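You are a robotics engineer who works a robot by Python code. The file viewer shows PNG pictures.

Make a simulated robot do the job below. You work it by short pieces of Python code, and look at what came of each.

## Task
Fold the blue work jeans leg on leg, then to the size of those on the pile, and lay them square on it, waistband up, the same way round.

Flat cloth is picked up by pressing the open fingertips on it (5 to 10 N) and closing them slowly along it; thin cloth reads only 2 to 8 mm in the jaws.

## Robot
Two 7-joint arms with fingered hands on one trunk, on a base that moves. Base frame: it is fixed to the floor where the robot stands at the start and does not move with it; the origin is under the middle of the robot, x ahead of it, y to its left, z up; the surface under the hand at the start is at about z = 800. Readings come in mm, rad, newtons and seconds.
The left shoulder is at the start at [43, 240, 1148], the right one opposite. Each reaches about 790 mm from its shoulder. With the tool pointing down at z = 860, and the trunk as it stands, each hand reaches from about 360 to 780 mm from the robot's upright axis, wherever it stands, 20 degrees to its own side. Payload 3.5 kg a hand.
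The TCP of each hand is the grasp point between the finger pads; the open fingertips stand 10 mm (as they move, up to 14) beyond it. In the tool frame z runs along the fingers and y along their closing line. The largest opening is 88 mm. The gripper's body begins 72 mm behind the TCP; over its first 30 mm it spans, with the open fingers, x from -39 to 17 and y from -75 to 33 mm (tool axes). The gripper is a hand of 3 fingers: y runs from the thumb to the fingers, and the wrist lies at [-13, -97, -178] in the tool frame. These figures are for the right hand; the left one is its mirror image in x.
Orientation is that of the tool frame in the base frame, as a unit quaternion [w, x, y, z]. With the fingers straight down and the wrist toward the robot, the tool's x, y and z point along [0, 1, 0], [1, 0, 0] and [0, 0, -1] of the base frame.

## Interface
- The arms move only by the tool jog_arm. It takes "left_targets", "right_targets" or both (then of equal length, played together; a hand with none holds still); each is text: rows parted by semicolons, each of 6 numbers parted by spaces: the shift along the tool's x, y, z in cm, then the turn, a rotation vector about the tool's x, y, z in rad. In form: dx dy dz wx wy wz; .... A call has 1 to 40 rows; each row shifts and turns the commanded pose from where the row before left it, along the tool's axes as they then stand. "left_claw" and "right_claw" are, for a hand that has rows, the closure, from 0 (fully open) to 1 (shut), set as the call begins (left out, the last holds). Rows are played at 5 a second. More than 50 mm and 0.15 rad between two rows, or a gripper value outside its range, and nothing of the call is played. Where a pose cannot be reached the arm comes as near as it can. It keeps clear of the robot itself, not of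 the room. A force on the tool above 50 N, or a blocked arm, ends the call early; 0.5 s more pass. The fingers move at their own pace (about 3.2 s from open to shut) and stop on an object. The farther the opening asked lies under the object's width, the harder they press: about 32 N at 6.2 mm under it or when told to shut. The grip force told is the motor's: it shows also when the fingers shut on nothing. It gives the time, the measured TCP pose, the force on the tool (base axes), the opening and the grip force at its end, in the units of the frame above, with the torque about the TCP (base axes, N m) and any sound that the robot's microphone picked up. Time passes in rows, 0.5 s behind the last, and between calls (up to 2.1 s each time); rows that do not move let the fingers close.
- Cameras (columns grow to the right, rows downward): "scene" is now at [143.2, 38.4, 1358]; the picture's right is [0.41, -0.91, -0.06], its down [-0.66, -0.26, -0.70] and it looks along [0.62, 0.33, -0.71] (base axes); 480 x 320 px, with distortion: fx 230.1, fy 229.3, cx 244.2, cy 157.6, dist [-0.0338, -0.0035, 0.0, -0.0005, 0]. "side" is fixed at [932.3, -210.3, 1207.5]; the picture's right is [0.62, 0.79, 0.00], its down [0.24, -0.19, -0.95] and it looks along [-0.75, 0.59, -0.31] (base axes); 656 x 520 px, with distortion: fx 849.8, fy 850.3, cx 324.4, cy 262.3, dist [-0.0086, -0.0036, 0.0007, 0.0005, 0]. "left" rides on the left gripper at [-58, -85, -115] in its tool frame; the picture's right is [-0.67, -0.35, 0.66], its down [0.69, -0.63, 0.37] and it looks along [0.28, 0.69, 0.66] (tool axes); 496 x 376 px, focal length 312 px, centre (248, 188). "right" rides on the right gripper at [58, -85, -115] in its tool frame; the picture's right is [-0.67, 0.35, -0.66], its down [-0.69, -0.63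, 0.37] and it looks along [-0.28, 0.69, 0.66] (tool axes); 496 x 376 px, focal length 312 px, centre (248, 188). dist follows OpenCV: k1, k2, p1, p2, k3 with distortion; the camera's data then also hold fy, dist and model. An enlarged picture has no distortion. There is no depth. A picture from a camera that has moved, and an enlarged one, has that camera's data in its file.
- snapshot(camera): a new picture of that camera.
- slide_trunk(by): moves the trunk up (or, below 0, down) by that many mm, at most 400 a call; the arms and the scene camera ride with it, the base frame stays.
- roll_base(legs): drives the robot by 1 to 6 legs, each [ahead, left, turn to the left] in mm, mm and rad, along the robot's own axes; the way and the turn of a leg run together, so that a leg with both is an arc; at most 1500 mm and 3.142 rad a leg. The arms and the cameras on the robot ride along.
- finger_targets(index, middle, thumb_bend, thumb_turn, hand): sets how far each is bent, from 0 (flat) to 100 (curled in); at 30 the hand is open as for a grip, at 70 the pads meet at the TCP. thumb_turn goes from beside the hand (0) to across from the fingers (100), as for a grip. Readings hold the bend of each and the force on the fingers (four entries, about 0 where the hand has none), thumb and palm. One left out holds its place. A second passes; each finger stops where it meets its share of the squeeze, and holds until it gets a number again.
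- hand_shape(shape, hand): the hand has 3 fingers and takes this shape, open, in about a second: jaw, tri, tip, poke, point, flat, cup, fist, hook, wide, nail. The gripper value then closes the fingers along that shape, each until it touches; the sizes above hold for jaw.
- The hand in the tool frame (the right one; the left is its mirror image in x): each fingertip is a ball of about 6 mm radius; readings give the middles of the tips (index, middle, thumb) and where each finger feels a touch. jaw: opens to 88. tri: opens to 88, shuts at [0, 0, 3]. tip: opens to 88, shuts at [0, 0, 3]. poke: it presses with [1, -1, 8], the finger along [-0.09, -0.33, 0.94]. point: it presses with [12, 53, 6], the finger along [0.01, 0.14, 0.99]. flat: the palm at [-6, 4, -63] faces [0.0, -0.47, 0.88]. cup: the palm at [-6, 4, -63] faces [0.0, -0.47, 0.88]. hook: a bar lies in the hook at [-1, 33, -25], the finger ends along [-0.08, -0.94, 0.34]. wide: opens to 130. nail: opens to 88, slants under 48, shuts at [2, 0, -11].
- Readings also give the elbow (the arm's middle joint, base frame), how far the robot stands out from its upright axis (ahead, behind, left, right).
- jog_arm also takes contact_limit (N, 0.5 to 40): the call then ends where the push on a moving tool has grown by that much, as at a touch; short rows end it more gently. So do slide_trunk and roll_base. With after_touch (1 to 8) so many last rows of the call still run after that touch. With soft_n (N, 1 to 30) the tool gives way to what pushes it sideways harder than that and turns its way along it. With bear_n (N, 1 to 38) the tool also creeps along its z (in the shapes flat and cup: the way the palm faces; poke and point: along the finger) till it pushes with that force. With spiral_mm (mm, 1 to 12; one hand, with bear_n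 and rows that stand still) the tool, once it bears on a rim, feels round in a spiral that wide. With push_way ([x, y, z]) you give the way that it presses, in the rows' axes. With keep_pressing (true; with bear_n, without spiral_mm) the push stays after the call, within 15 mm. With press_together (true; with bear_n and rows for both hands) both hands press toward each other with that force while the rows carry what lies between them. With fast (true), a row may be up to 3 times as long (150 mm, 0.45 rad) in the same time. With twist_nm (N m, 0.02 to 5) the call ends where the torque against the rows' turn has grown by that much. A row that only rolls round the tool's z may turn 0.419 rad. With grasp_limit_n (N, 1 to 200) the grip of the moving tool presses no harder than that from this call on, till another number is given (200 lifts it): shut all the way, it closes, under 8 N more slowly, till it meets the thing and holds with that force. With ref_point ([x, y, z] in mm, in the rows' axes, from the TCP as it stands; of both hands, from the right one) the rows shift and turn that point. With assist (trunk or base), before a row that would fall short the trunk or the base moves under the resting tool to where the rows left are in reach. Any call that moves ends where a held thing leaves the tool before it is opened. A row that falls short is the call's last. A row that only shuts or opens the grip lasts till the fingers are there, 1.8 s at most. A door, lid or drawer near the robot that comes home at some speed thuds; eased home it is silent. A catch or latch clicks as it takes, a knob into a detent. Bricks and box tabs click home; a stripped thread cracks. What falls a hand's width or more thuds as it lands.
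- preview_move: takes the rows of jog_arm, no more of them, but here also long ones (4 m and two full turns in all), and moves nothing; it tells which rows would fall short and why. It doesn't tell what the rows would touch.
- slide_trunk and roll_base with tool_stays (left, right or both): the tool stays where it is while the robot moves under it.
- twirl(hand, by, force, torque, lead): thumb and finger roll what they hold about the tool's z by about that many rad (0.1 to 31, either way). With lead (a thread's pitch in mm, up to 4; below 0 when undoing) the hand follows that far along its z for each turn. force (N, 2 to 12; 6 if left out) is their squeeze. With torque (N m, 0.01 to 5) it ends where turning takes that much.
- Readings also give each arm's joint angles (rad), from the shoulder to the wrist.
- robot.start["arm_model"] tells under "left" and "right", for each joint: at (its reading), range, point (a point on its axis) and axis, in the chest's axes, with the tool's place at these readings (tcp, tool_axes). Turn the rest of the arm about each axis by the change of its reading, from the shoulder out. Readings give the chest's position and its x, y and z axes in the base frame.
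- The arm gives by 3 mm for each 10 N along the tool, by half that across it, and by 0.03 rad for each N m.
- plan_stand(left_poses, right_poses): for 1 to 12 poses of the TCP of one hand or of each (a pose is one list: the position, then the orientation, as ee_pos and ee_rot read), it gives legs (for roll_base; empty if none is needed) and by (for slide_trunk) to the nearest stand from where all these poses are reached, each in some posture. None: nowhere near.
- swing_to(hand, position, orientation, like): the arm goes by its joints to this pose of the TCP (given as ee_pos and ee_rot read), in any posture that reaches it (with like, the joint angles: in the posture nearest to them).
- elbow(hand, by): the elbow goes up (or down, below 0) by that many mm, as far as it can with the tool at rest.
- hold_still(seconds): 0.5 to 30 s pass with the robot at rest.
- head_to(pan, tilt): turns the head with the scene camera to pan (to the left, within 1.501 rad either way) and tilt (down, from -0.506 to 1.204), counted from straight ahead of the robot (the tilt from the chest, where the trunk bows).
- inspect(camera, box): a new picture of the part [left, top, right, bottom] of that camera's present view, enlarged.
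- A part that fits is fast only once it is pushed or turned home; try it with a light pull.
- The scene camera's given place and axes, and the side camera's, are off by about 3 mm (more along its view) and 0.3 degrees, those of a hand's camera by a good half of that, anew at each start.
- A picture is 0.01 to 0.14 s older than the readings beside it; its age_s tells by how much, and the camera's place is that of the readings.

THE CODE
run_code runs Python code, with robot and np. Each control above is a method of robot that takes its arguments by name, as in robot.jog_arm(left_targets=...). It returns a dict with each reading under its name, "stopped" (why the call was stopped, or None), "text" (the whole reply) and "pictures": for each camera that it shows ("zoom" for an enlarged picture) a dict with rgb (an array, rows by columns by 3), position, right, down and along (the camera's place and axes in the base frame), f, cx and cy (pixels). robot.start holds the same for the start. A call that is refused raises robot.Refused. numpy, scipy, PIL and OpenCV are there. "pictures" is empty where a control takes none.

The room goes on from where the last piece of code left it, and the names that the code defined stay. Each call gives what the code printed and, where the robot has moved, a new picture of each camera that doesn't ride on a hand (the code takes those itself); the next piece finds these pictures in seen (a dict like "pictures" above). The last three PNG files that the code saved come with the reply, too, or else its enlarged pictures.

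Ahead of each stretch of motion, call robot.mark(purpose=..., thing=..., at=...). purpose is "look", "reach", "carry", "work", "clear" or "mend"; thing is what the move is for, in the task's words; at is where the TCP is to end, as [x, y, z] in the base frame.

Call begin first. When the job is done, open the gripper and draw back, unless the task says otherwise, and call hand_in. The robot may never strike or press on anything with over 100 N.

Request:
begin()

```text
The code runs in /workdir/runs/start0.
time: 0.0
left_ee_pos: [340.1, 445.4, 1079.0]
left_ee_rot: [-0.001, 0.707, 0.707, -0.001]
left_contact_force: [0.0, 0.0, 0.0]
left_wrist_torque: [0.0, 0.0, 0.0]
left_grip_width: 87.6
left_grip_force: 0.1
left_shape: jaw
left_bend: [30.0, 30.0, 30.0, 97.0]
left_finger forces: [0.0, 0.0, 0.0, 0.0, 0.0, 0.0]
left_fingertips: [[-5.0, 48.5, 2.7], [9.8, 50.1, 3.2], [-0.3, -50.3, 1.2]]
left_joint angles: [-0.445, 1.375, 1.061, 2.218, 2.053, -1.733, 0.927]
left_elbow: [-0.0, 538.0, 1126.0]
right_ee_pos: [404.4, 18.9, 1116.9]
right_ee_rot: [0.0, 0.708, 0.706, -0.001]
right_contact_force: [0.0, 0.0, 0.0]
right_wrist_torque: [0.0, 0.0, 0.0]
right_grip_width: 87.6
right_grip_force: 0.0
right_shape: jaw
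right_bend: [30.0, 30.0, 30.0, 97.0]
right_finger forces: [0.0, 0.0, 0.0, 0.0, 0.0, 0.1]
right_fingertips: [[5.2, 47.7, 2.0], [-8.8, 49.9, 3.1], [-0.4, -50.4, 0.8]]
right_joint angles: [2.264, 0.754, -1.471, 2.051, -2.18, 1.745, -1.874]
right_elbow: [313.0, -278.0, 1348.0]
trunk travel left (down, up): [-226.0, 228.0]
robot x, y, heading: [-1.6, -1.5, -0.001]
stands out: [470.0, 230.0, 600.0, 340.0]
chest position: [14.1, 1.9, 1149.3]
chest axes: [[0.9901, -0.0002, -0.1403], [0.0, 1.0, -0.0016], [0.1403, 0.0016, 0.9901]]
head pan, tilt: [0.431, 0.66]
at 0 s; pictures: scene, side
```

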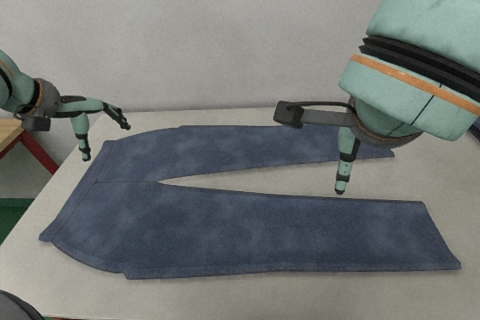

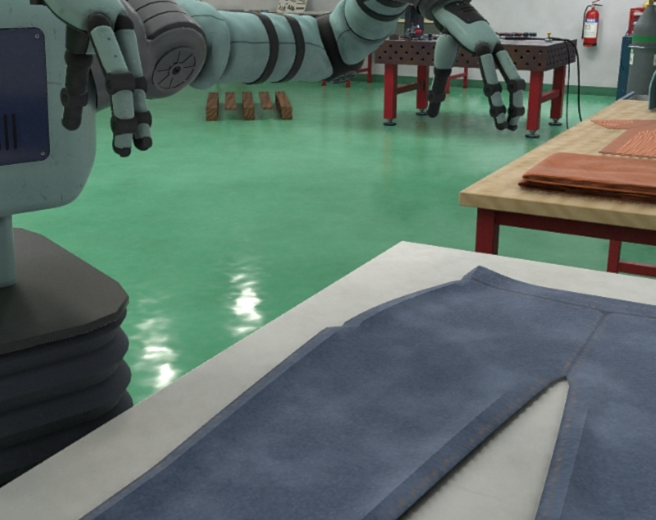

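```python
import numpy as np, cv2
from PIL import Image
S=robot.start
print(S.keys())
for k,v in S['pictures'].items():
    print(k,{a:b for a,b in v.items() if a!='rgb'})
print(S['arm_model'])
def save(p,name,scale=1):
    im=Image.fromarray(np.asarray(p['rgb']).astype(np.uint8))
    if scale!=1: im=im.resize((int(im.width*scale),int(im.height*scale)),Image.LANCZOS)
    im.save(name)
save(S['pictures']['scene'],'s0.png',3)
l=robot.snapshot(camera='left'); r=robot.snapshot(camera='right')
print(l.keys())
save(l['pictures']['left'],'l0.png',2); save(r['pictures']['right'],'r0.png',2)
```

```text
dict_keys(['stopped', 'text', 'time', 'left_ee_pos', 'left_ee_rot', 'left_contact_force', 'left_wrist_torque', 'left_grip_width', 'left_grip_force', 'left_shape', 'left_bend', 'left_finger forces', 'left_fingertips', 'left_joint angles', 'left_elbow', 'right_ee_pos', 'right_ee_rot', 'right_contact_force', 'right_wrist_torque', 'right_grip_width', 'right_grip_force', 'right_shape', 'right_bend', 'right_finger forces', 'right_fingertips', 'right_joint angles', 'right_elbow', 'trunk travel left (down, up)', 'robot x, y, heading', 'stands out', 'chest position', 'chest axes', 'head pan, tilt', 'pictures', 'arm_model'])
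scene {'position': array([ 143.2,   38.4, 1358. ]), 'right': array([ 0.4143, -0.9083, -0.0572]), 'down': array([-0.662 , -0.2576, -0.7038]), 'along': array([ 0.6245,  0.3295, -0.7081]), 'f': 230.1, 'cx': 244.2, 'cy': 157.6, 'fy': 229.3, 'dist': array([-0.0338, -0.0035,  0.    , -0.0005,  0.    ]), 'model': 'radial', 'age_s': 0.037}
right {'position': array([ 320. ,   76.1, 1232.1]), 'right': array([ 0.3475, -0.6694,  0.6566]), 'down': array([-0.632 , -0.6845, -0.3635]), 'along': array([ 0.6927, -0.2887, -0.6608]), 'f': 312.5, 'cx': 248.0, 'cy': 188.0, 'age_s': 0.045}
left {'position': array([ 256.9,  387.1, 1194.1]), 'right': array([-0.3499, -0.6698, -0.655 ]), 'down': array([-0.6281,  0.6864, -0.3665]), 'along': array([ 0.695 ,  0.2832, -0.6609]), 'f': 312.5, 'cx': 248.0, 'cy': 188.0, 'age_s': 0.034}
side {'position': array([ 932.3, -210.3, 1207.5]), 'right': array([0.6167, 0.7872, 0.    ]), 'down': array([ 0.2446, -0.1916, -0.9505]), 'along': array([-0.7482,  0.5862, -0.3107]), 'f': 849.8, 'cx': 324.4, 'cy': 262.3, 'fy': 850.3, 'dist': array([-0.0086, -0.0036,  0.0007,  0.0005,  0.    ]), 'model': 'radial', 'age_s': 0.078}
{'left': {'at': [-0.44523, 1.37584, 1.06133, 2.21831, 2.05321, -1.73398, 0.92642], 'range': [[-1.15192, 2.96706], [-0.40143, 2.56563], [-2.56563, 2.56563], [0.03491, 2.51327], [-2.86234, 2.86234], [-2.86234, 2.86234], [-3.00197, 3.00197]], 'point': [[37.5, 171.1, 1.2], [28.9, 237.9, 3.2], [10.4, 325.4, -10.2], [-10.5, 536.6, -24.6], [65.7, 528.3, 33.2], [209.0, 454.0, 141.5], [248.0, 454.2, 102.7]], 'axis': [[0.0008, -0.9549, -0.2971], [0.9033, 0.1281, -0.4094], [0.2045, -0.9676, 0.1483], [0.6048, 0.0057, -0.7964], [-0.7372, 0.3822, -0.5571], [-0.8428, -0.52, -0.1393], [-0.7086, -0.0025, 0.7056]], 'slides': [False, False, False, False, False, False,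 False], 'tcp': [330.0, 441.9, -20.9], 'tool_axes': [[-0.0003, 1.0, 0.0032], [0.99, -0.0002, 0.1413], [0.1413, 0.0032, -0.99]]}, 'right': {'at': [2.26369, 0.75381, -1.47131, 2.05059, -2.18079, 1.7462, -1.87483], 'range': [[-1.15192, 2.96706], [-0.40143, 2.56563], [-2.56563, 2.56563], [0.03491, 2.51327], [-2.86234, 2.86234], [-2.86234, 2.86234], [-3.00197, 3.00197]], 'point': [[37.6, -174.9, 0.7], [52.8, -232.7, 31.8], [115.2, -255.3, 93.1], [268.5, -280.3, 238.5], [282.7, -185.5, 234.5], [267.7, 2.3, 186.8], [306.6, 2.4, 148.0]], 'axis': [[-0.0004, -0.9558, 0.294], [0.6403, -0.226, -0.7341], [0.6902, -0.2502, 0.679], [-0.6706, 0.1314, 0.7301], [-0.0774, 0.9664, -0.2451], [-0.2297, 0.2614, -0.9375], [0.7076, 0.0009, -0.7066]], 'slides': [False, False, False, False, False, False, False], 'tcp': [388.5, 15.3, 24.3], 'tool_axes': [[0.0008, 1.0, 0.0021], [0.9902, -0.001, 0.1399], [0.1399, 0.002, -0.9902]]}}
dict_keys(['stopped', 'text', 'taken', 'pictures'])
at 0 s; pictures: s0.png, l0.png, r0.png
```

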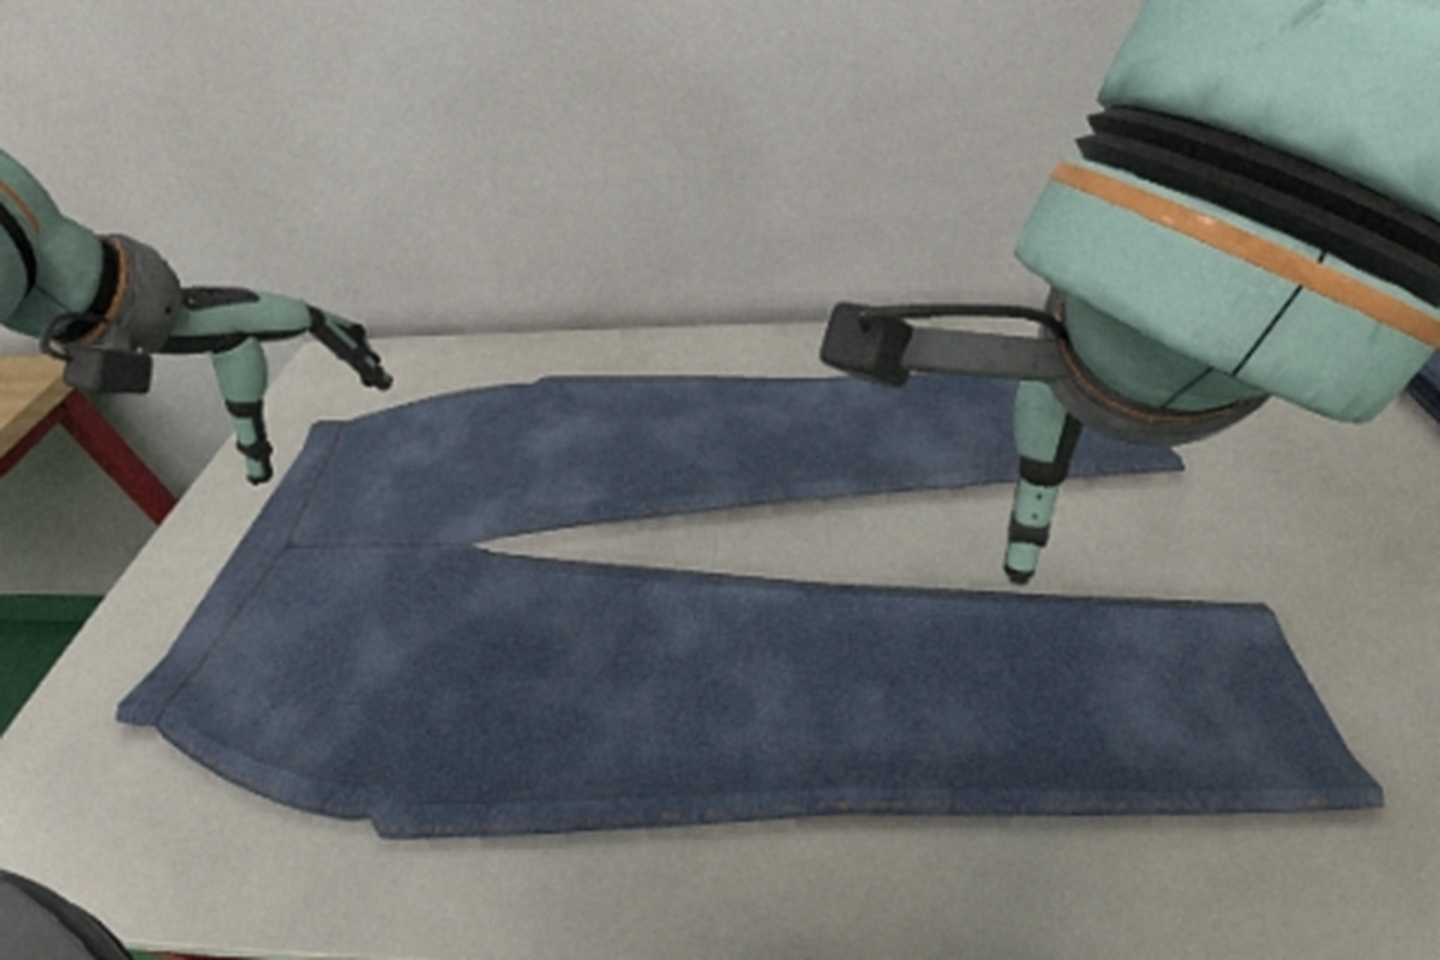

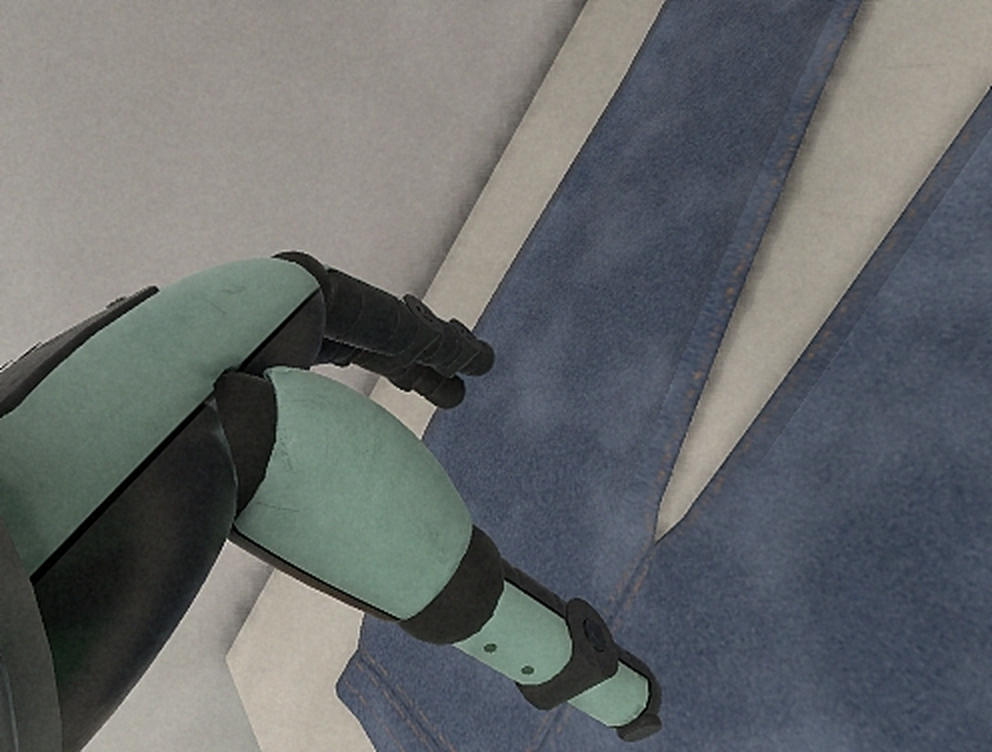

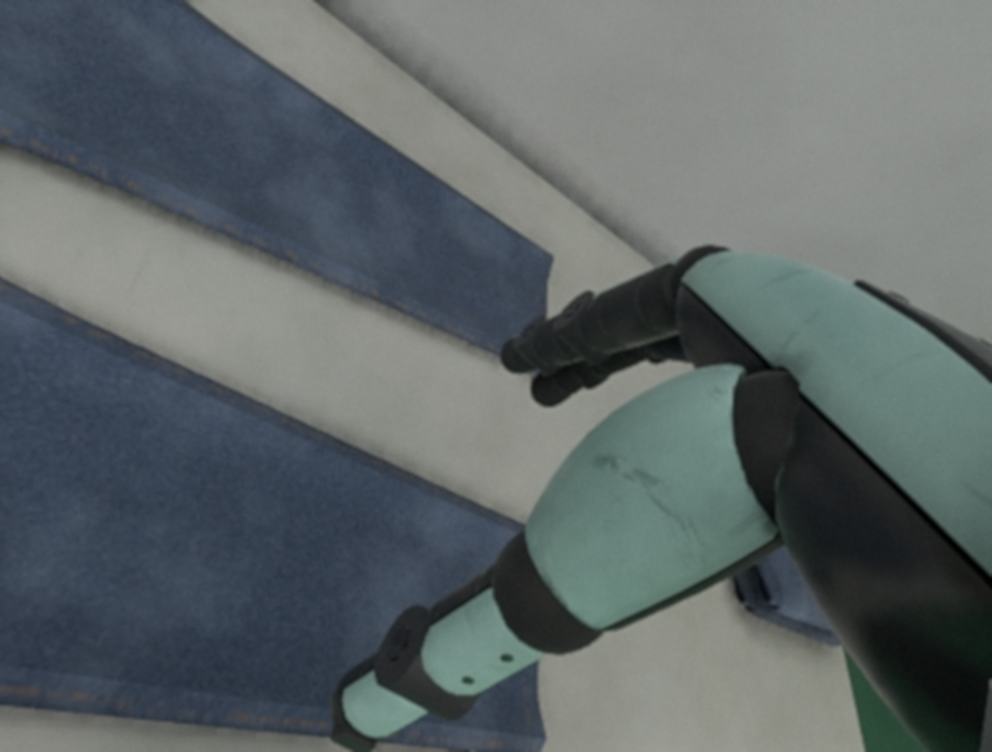

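```python
def proj(p,P):
    P=np.asarray(P,float); d=P-p['position']
    z=d@p['along']; x=d@p['right']/z; y=d@p['down']/z
    if 'dist' in p and p['dist'] is not None:
        k1,k2,p1,p2,k3=p['dist']; r2=x*x+y*y
        f=1+k1*r2+k2*r2**2+k3*r2**3
        x,y=x*f+2*p1*x*y+p2*(r2+2*x*x), y*f+p1*(r2+2*y*y)+2*p2*x*y
        bad=(r2>3)
    else: bad=np.zeros_like(z,bool)
    u=p['f']*x+p['cx']; v=p.get('fy',p['f'])*y+p['cy']
    u=np.where((z<=0)|bad,-1e4,u)
    return np.stack([u,v],-1)
def ray(p,u,v):
    x=(u-p['cx'])/p['f']; y=(v-p['cy'])/p.get('fy',p['f'])
    if 'dist' in p and p['dist'] is not None:
        K=np.eye(3); q=cv2.undistortPoints(np.array([[[x,y]]],float),K,np.array(p['dist'],float))[0,0]; x,y=q
    d=p['along']+x*p['right']+y*p['down']; return d/np.linalg.norm(d)
def onz(p,u,v,z=800):
    d=ray(p,u,v); t=(z-p['position'][2])/d[2]; return p['position']+t*d
def tri(obs):
    A=np.zeros((3,3)); b=np.zeros(3)
    for p,u,v in obs:
        d=ray(p,u,v); M=np.eye(3)-np.outer(d,d); A+=M; b+=M@p['position']
    X=np.linalg.solve(A,b)
    return X,[np.round(proj(p,X)-[u,v],1) for p,u,v in obs]
def top(p,z=800,xr=(150,1100),yr=(-800,800),s=1.0,grid=100,name=None,pts=None):
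    # image: up = +x, left = +y
    xs=np.arange(xr[1],xr[0],-1/s); ys=np.arange(yr[1],yr[0],-1/s)
    X,Y=np.meshgrid(xs,ys,indexing='ij')
    uv=proj(p,np.stack([X,Y,np.full_like(X,z)],-1)).astype(np.float32)
    im=cv2.remap(np.asarray(p['rgb']).astype(np.uint8),uv[...,0],uv[...,1],cv2.INTER_CUBIC)
    im=np.ascontiguousarray(im)
    if grid:
        ov=im.copy()
        for x in range(int(np.ceil(xr[0]/grid))*grid,int(xr[1])+1,grid):
            r=int(round((xr[1]-x)*s)); cv2.line(ov,(0,r),(im.shape[1],r),(255,255,0),1); cv2.putText(im,str(x),(2,r-2),0,0.45,(255,0,0),1);cv2.putText(ov,str(x),(2,r-2),0,0.45,(255,0,0),1)
        for y in range(int(np.ceil(yr[0]/grid))*grid,int(yr[1])+1,grid):
            c=int(round((yr[1]-y)*s)); cv2.line(ov,(c,0),(c,im.shape[0]),(255,255,0),1); cv2.putText(im,str(y),(c+2,12),0,0.45,(255,0,0),1);cv2.putText(ov,str(y),(c+2,12),0,0.45,(255,0,0),1)
        im=cv2.addWeighted(im,0.7,ov,0.3,0)
    if pts is not None:
        for q in pts: cv2.circle(im,(int((yr[1]-q[1])*s),int((xr[1]-q[0])*s)),3,(255,0,0),-1)
    if name: Image.fromarray(im).save(name)
    return im
P0=S['pictures']
top(P0['scene'],name='t0.png',xr=(100,1200),yr=(-700,900),s=0.9)
top(P0['right'],name='t1.png',xr=(100,1200),yr=(-900,700),s=0.9)
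top(P0['side'],name='t2.png',xr=(100,1200),yr=(-700,900),s=0.9)
print(tri([(P0['scene'],470/3,545/3),(P0['side'],567,378),(P0['left'],655/2,541/2)]))
```

```text
(array([437.20576909, 511.50115671, 803.7986929 ]), [array([ 1.1, -1.1]), array([ 0.4, -0.7]), array([2.1, 3.5])])
at 0 s; pictures: t0.png, t1.png, t2.png
```

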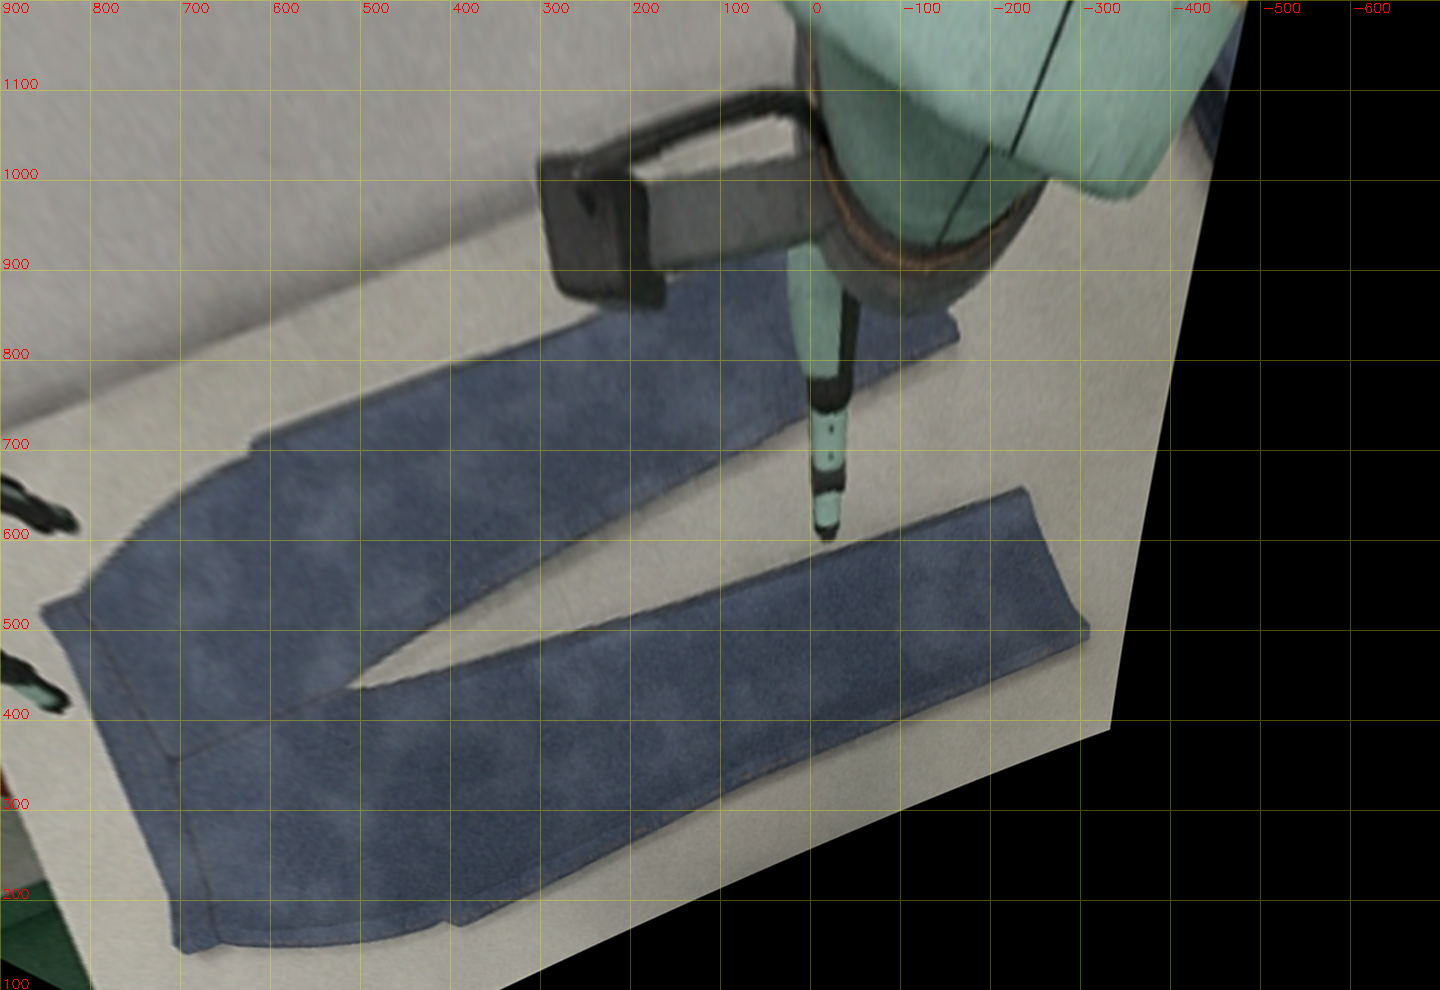

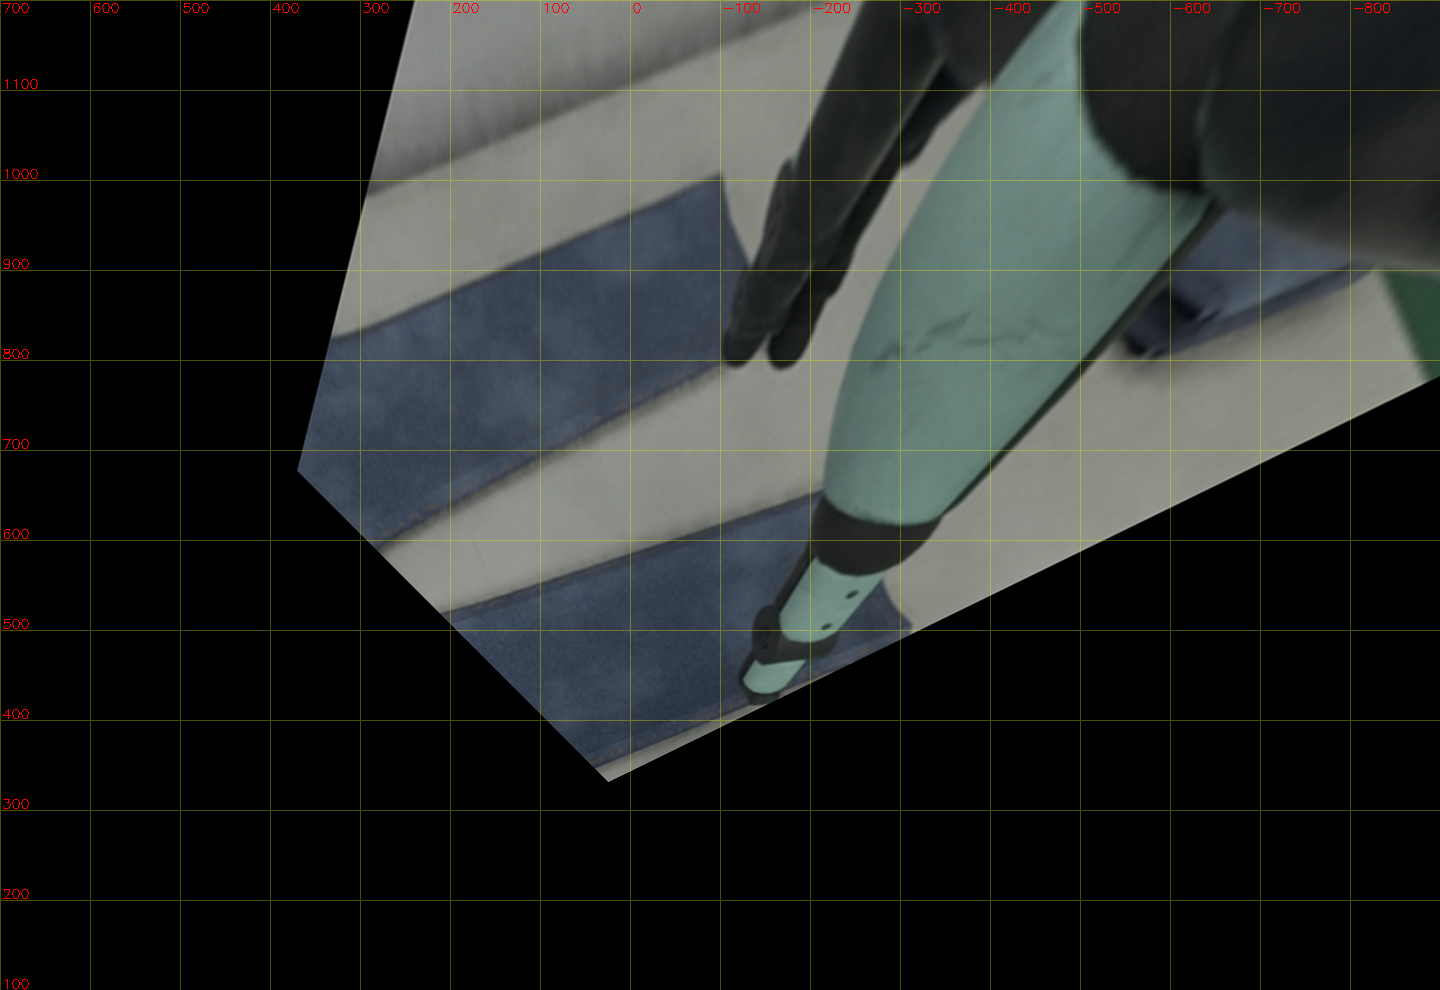

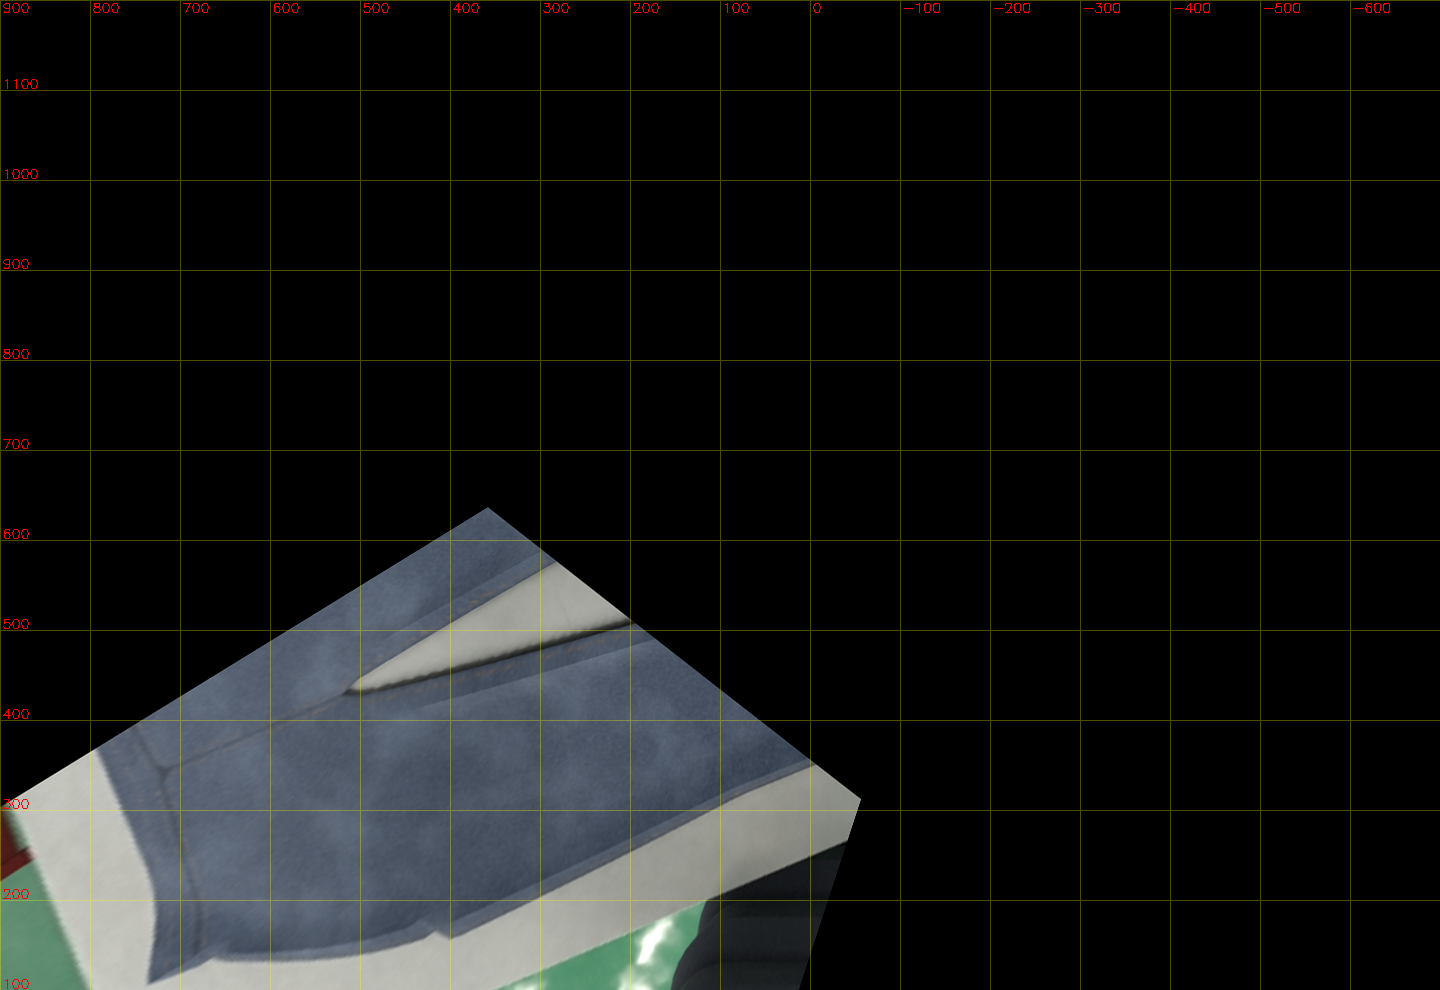

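```python
robot.mark(purpose="look",thing="pile of folded jeans",at=[404,19,1117])
r=robot.head_to(pan=-0.5,tilt=0.62)
print(r['text'])
p=robot.snapshot(camera='scene')['pictures']['scene']
save(p,'s1.png',3); P1=p
```

```text
time: 1.6
left_ee_pos: [340.2, 445.8, 1079.2]
left_ee_rot: [0.0, 0.707, 0.707, -0.001]
left_contact_force: [-0.5, 0.4, -0.1]
left_wrist_torque: [-0.1, -0.1, 0.02]
left_grip_width: 87.6
left_grip_force: 0.0
left_shape: jaw
left_bend: [30.0, 30.0, 30.0, 97.0]
left_finger forces: [0.0, 0.0, 0.0, 0.1, 0.0, 0.0]
left_fingertips: [[-5.0, 48.5, 2.7], [9.8, 50.1, 3.2], [-0.3, -50.3, 1.2]]
left_joint angles: [-0.445, 1.377, 1.061, 2.215, 2.056, -1.735, 0.925]
left_elbow: [-0.0, 538.0, 1126.0]
right_ee_pos: [404.5, 19.1, 1117.1]
right_ee_rot: [-0.001, 0.708, 0.706, -0.002]
right_contact_force: [0.0, -0.3, -1.0]
right_wrist_torque: [0.02, -0.1, 0.02]
right_grip_width: 87.7
right_grip_force: 0.1
right_shape: jaw
right_bend: [30.0, 30.0, 30.0, 97.0]
right_finger forces: [0.0, 0.0, 0.0, 0.0, 0.0, 0.1]
right_fingertips: [[5.2, 47.7, 2.0], [-8.8, 49.9, 3.1], [-0.4, -50.4, 0.8]]
right_joint angles: [2.264, 0.752, -1.471, 2.049, -2.178, 1.747, -1.876]
right_elbow: [313.0, -278.0, 1348.0]
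trunk travel left (down, up): [-226.0, 228.0]
robot x, y, heading: [-1.6, -1.5, -0.001]
stands out: [470.0, 230.0, 600.0, 340.0]
chest position: [14.1, 1.8, 1149.3]
chest axes: [[0.9901, -0.0002, -0.1403], [0.0, 1.0, -0.0016], [0.1403, 0.0016, 0.9901]]
head pan, tilt: [-0.499, 0.62]
at 2 s; pictures: scene, side, s1.png
```

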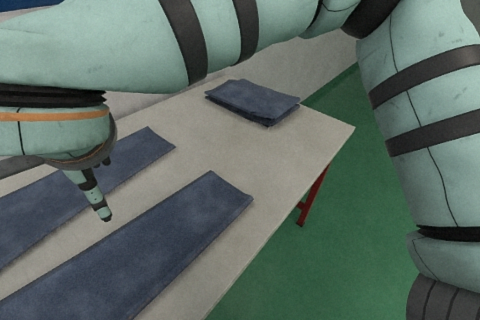

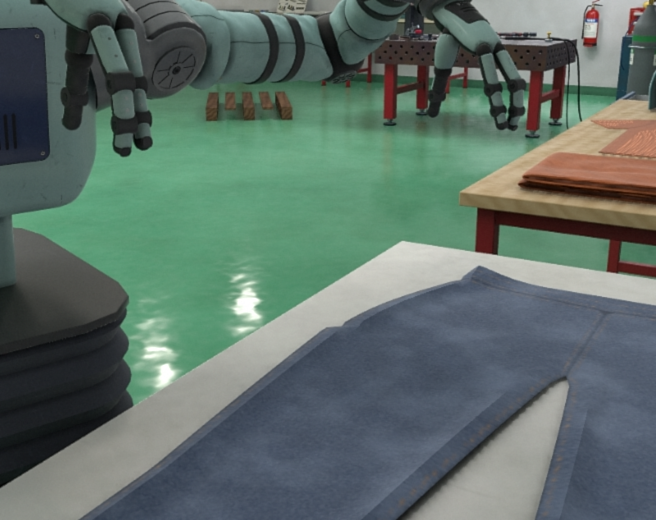

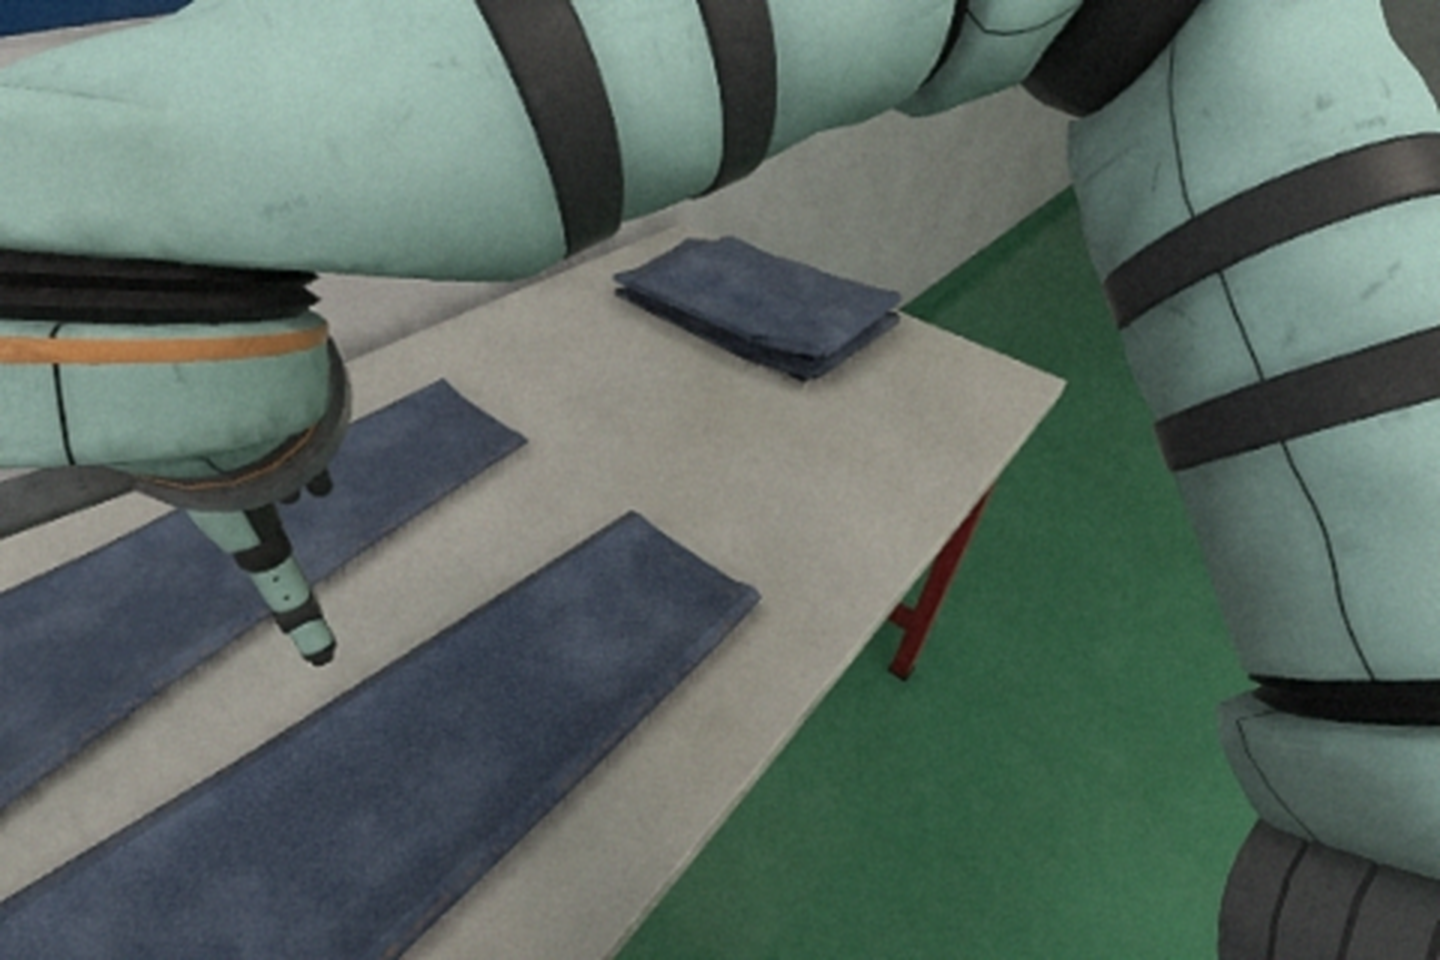

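```python
z=robot.inspect(camera='scene',box=[195,68,311,136]); Z1=z['pictures']['zoom']
print({a:b for a,b in Z1.items() if a!='rgb'},Z1['rgb'].shape)
save(Z1,'z1.png',2)
for (u,v) in [(1066,381),(610,958),(700,226),(350,357)]: print(onz(P1,u/3,v/3))
for (u,v) in [(403,241),(0,487),(656,276)]: print(onz(P0['side'],u,v))
top(Z1,z=840,xr=(700,1300),yr=(-900,-300),s=1.6,name='t1.png')
```

```text
{'position': array([ 142.3,  -39.7, 1361.8]), 'right': array([-0.4733, -0.8782,  0.0685]), 'down': array([-0.6195,  0.2766, -0.7347]), 'along': array([ 0.6263, -0.3902, -0.6749]), 'f': 944.9, 'cx': 203.0, 'cy': 390.6, 'age_s': 0.016} (320, 480, 3)
[ 638.25616074 -925.84641328  800.        ]
[265.3366502  -54.67457474 800.        ]
[1327.39082484 -648.94916577  800.        ]
[1094.65282036   12.76386467  800.        ]
[-58.1578301  732.59927671 800.        ]
[265.92415925 -40.49417229 800.        ]
[302.8492123  903.12907622 800.        ]
at 2 s; pictures: z1.png, t1.png
```

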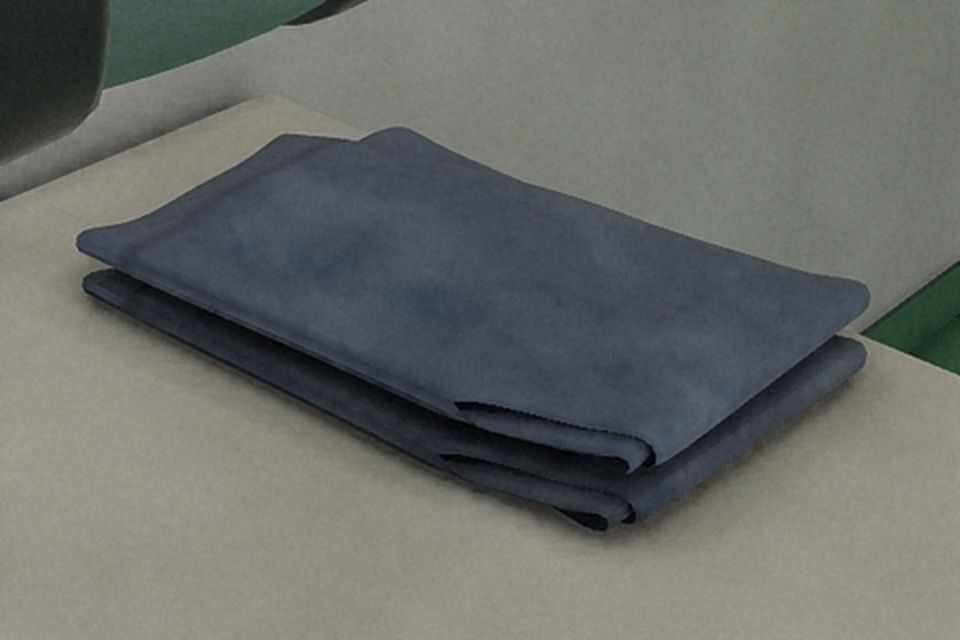

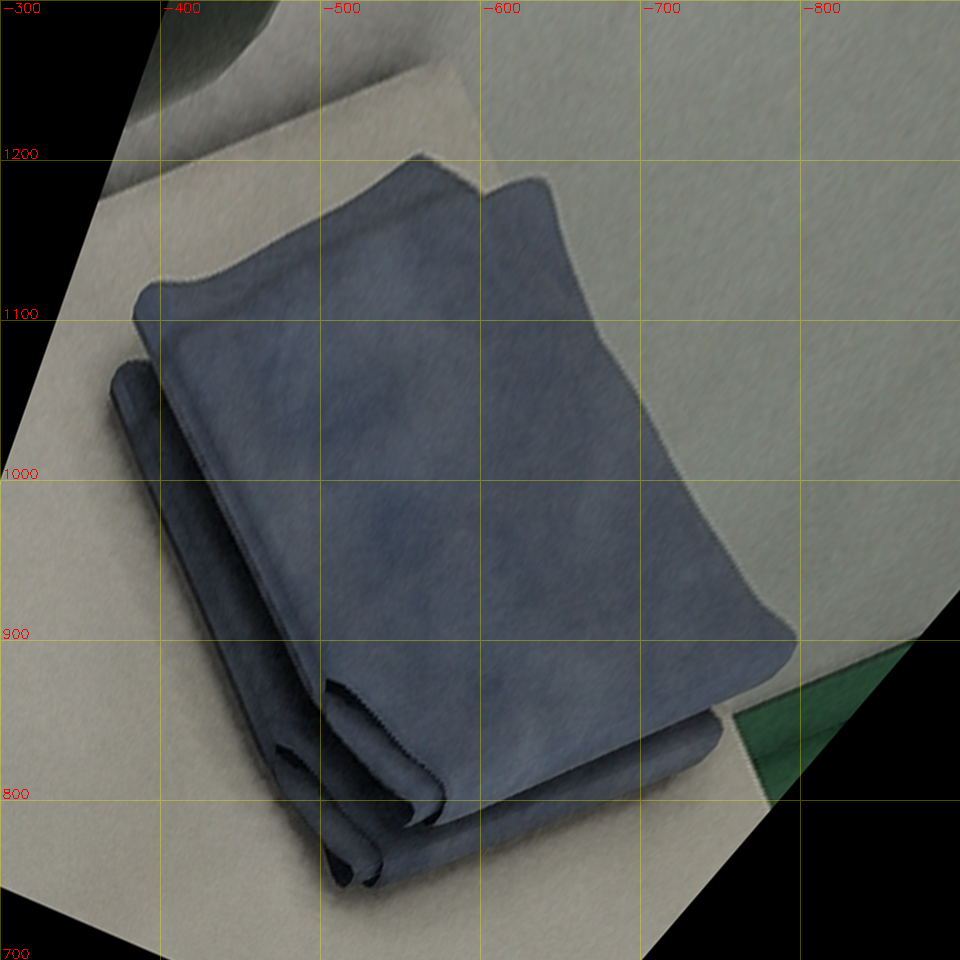

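```python
from scipy.spatial.transform import Rotation as Rot
TH=0.3975
EN=np.array([np.cos(TH),np.sin(TH),0]); EU=np.array([-np.sin(TH),np.cos(TH),0]); EZ=np.array([0,0,1.])
def T(n,u,z): return n*EN+u*EU+z*EZ
def toT(P): P=np.asarray(P,float); return np.array([P@EN,P@EU,P[2]])
R0=np.array([[0,1,0],[1,0,0],[0,0,-1.]])
def q_of(R): q=Rot.from_matrix(R).as_quat(); return [float(q[3]),float(q[0]),float(q[1]),float(q[2])]
def R_of(q): return Rot.from_quat([q[1],q[2],q[3],q[0]]).as_matrix()
def Rz(a): return Rot.from_rotvec([0,0,a]).as_matrix()
def pose(P,R): return [float(x) for x in P]+q_of(R)
import time
for y in (250,400,530):
  for x in (650,720,790,860):
    t=time.time()
    a=np.arctan2(y-240,x-100)
    r=robot.plan_stand(left_poses=[pose([x,y,810],Rz(a)@R0)],right_poses=[pose([x,-y,810],Rz(-a)@R0)])
    print(y,x,{k:v for k,v in r.items() if k not in('pictures',)},round(time.time()-t,1))
```

```text
250 650 {'stopped': None, 'text': 'legs: []\nby: -100.0', 'legs': [], 'by': -100.0} 0.6
250 720 {'stopped': None, 'text': 'legs: [[75.0, 0.0, 0.0]]\nby: -100.0', 'legs': [[75.0, 0.0, 0.0]], 'by': -100.0} 0.5
250 790 {'stopped': None, 'text': 'legs: [[150.0, 0.0, 0.0]]\nby: -100.0', 'legs': [[150.0, 0.0, 0.0]], 'by': -100.0} 0.4
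250 860 {'stopped': None, 'text': 'legs: [[225.0, -150.0, 0.0]]\nby: -100.0', 'legs': [[225.0, -150.0, 0.0]], 'by': -100.0} 0.5
400 650 {'stopped': None, 'text': 'legs: []\nby: -200.0', 'legs': [], 'by': -200.0} 0.6
400 720 {'stopped': None, 'text': 'legs: [[150.0, 0.0, 0.0]]\nby: -100.0', 'legs': [[150.0, 0.0, 0.0]], 'by': -100.0} 0.5
400 790 {'stopped': None, 'text': 'legs: [[150.0, 0.0, 0.0]]\nby: -100.0', 'legs': [[150.0, 0.0, 0.0]], 'by': -100.0} 0.5
400 860 {'stopped': None, 'text': 'legs: [[225.0, -150.0, 0.0]]\nby: -100.0', 'legs': [[225.0, -150.0, 0.0]], 'by': -100.0} 0.4
530 650 {'stopped': None, 'text': 'legs: [[75.0, 0.0, 0.0]]\nby: -100.0', 'legs': [[75.0, 0.0, 0.0]], 'by': -100.0} 0.3
530 720 {'stopped': None, 'text': 'legs: [[150.0, 0.0, 0.0]]\nby: -100.0', 'legs': [[150.0, 0.0, 0.0]], 'by': -100.0} 0.3
530 790 {'stopped': None, 'text': 'legs: [[150.0, 0.0, 0.0]]\nby: -100.0', 'legs': [[150.0, 0.0, 0.0]], 'by': -100.0} 0.4
530 860 {'stopped': None, 'text': 'legs: None\nby: None', 'legs': None, 'by': None} 0.3
at 2 s; pictures: scene, side
```

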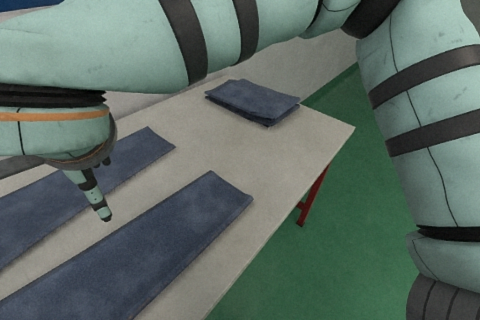

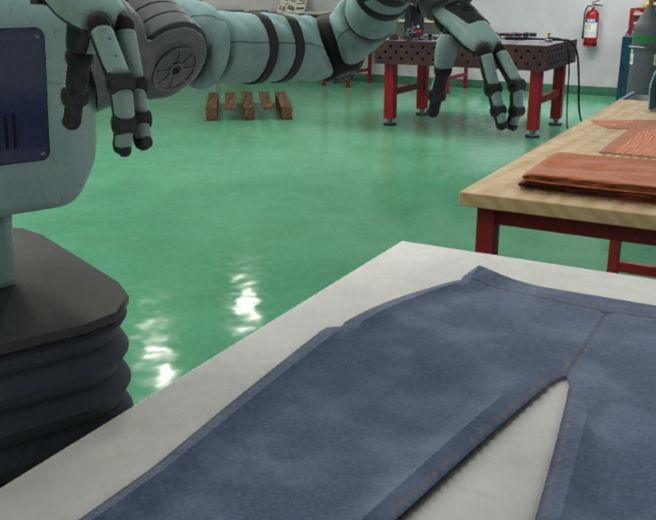

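```python
z=robot.inspect(camera='scene',box=[110,115,200,175]); Z2=z['pictures']['zoom']; save(Z2,'z2.png',2)
z=robot.inspect(camera='side',box=[300,240,520,400]); Z3=z['pictures']['zoom']; save(Z3,'z3.png',1.6)
z=robot.inspect(camera='side',box=[0,180,300,520]); Z4=z['pictures']['zoom']; save(Z4,'z4.png',1.6)
```

```text
at 2 s; pictures: z2.png, z3.png, z4.png
```

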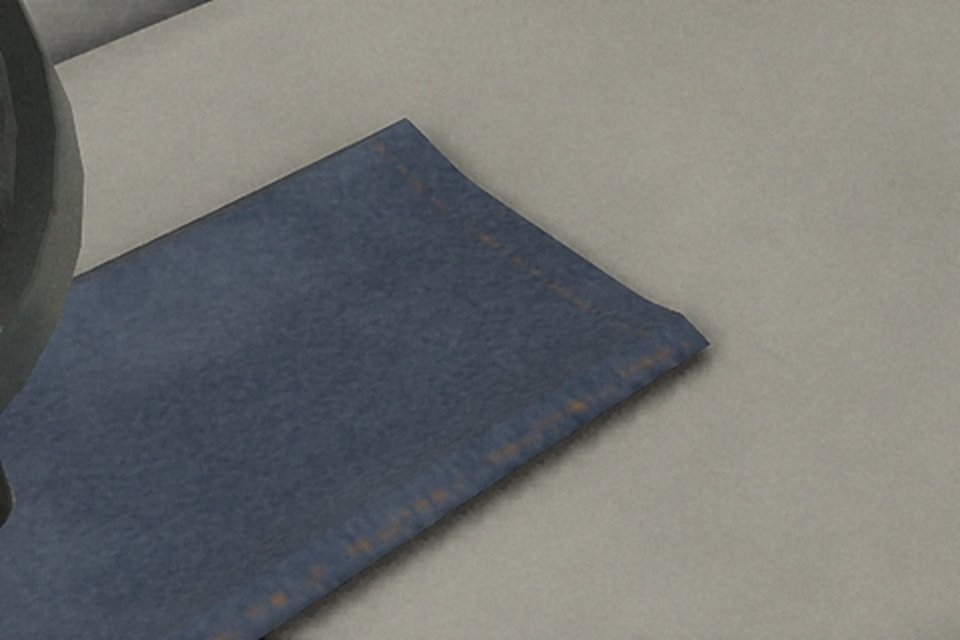

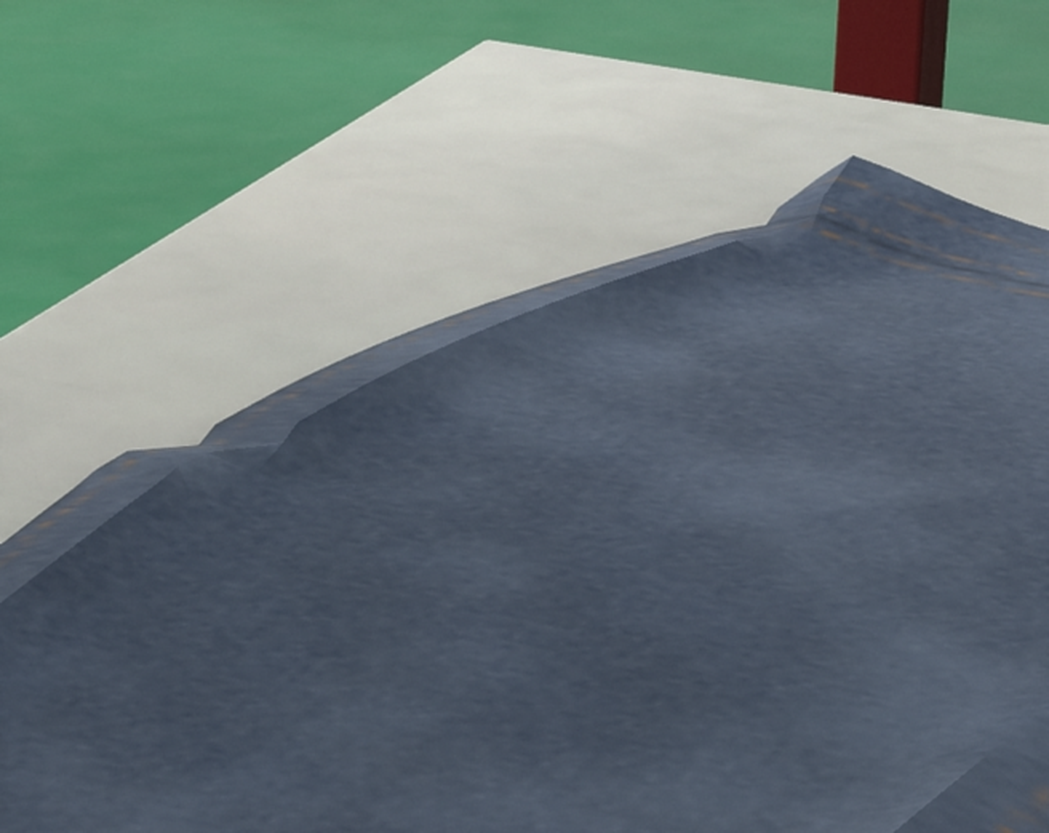

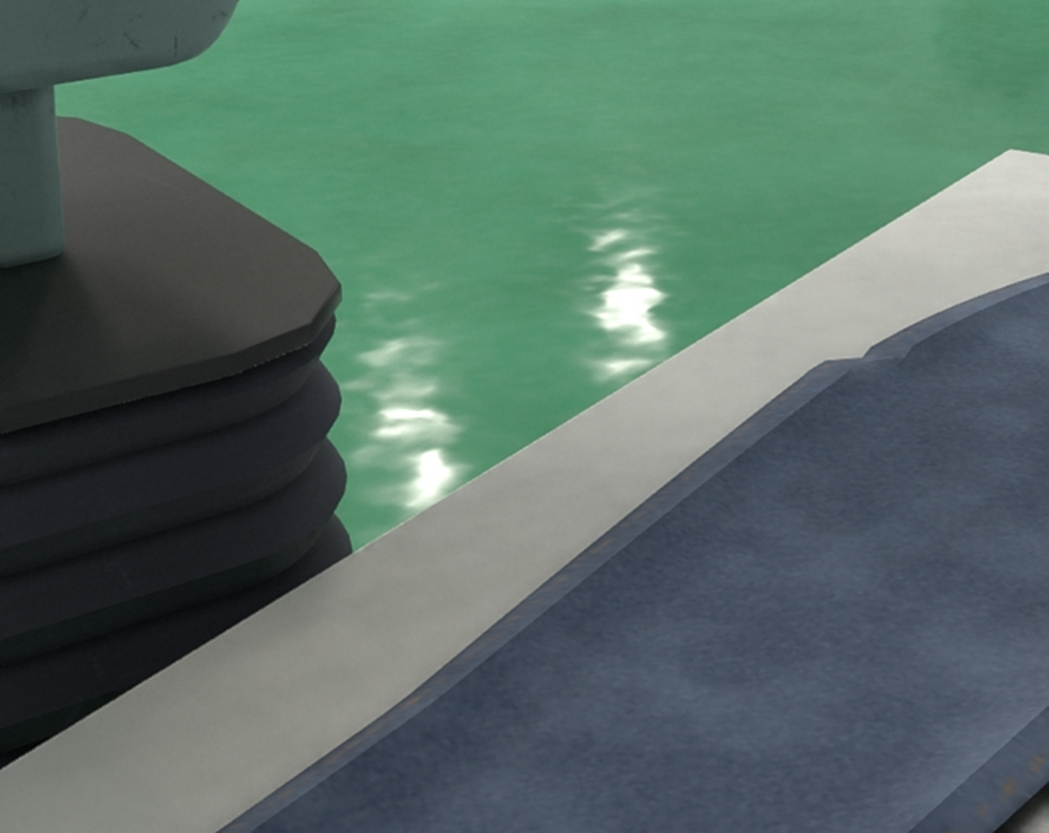

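```python
robot.mark(purpose="look",thing="table edge and jeans",at=[404,19,1117])
r=robot.head_to(pan=0.40,tilt=1.05)
p=robot.snapshot(camera='scene')['pictures']['scene']
save(p,'s1.png',3); P2=p
print({a:b for a,b in p.items() if a!='rgb'})
```

```text
{'position': array([ 121.7,   28. , 1330.5]), 'right': array([ 0.3853, -0.9213, -0.0531]), 'down': array([-0.8615, -0.3385, -0.3783]), 'along': array([ 0.3306,  0.1915, -0.9241]), 'f': 230.1, 'cx': 244.2, 'cy': 157.6, 'fy': 229.3, 'dist': array([-0.0338, -0.0035,  0.    , -0.0005,  0.    ]), 'model': 'radial', 'age_s': 0.041}
at 3 s; pictures: scene, side, s1.png
```

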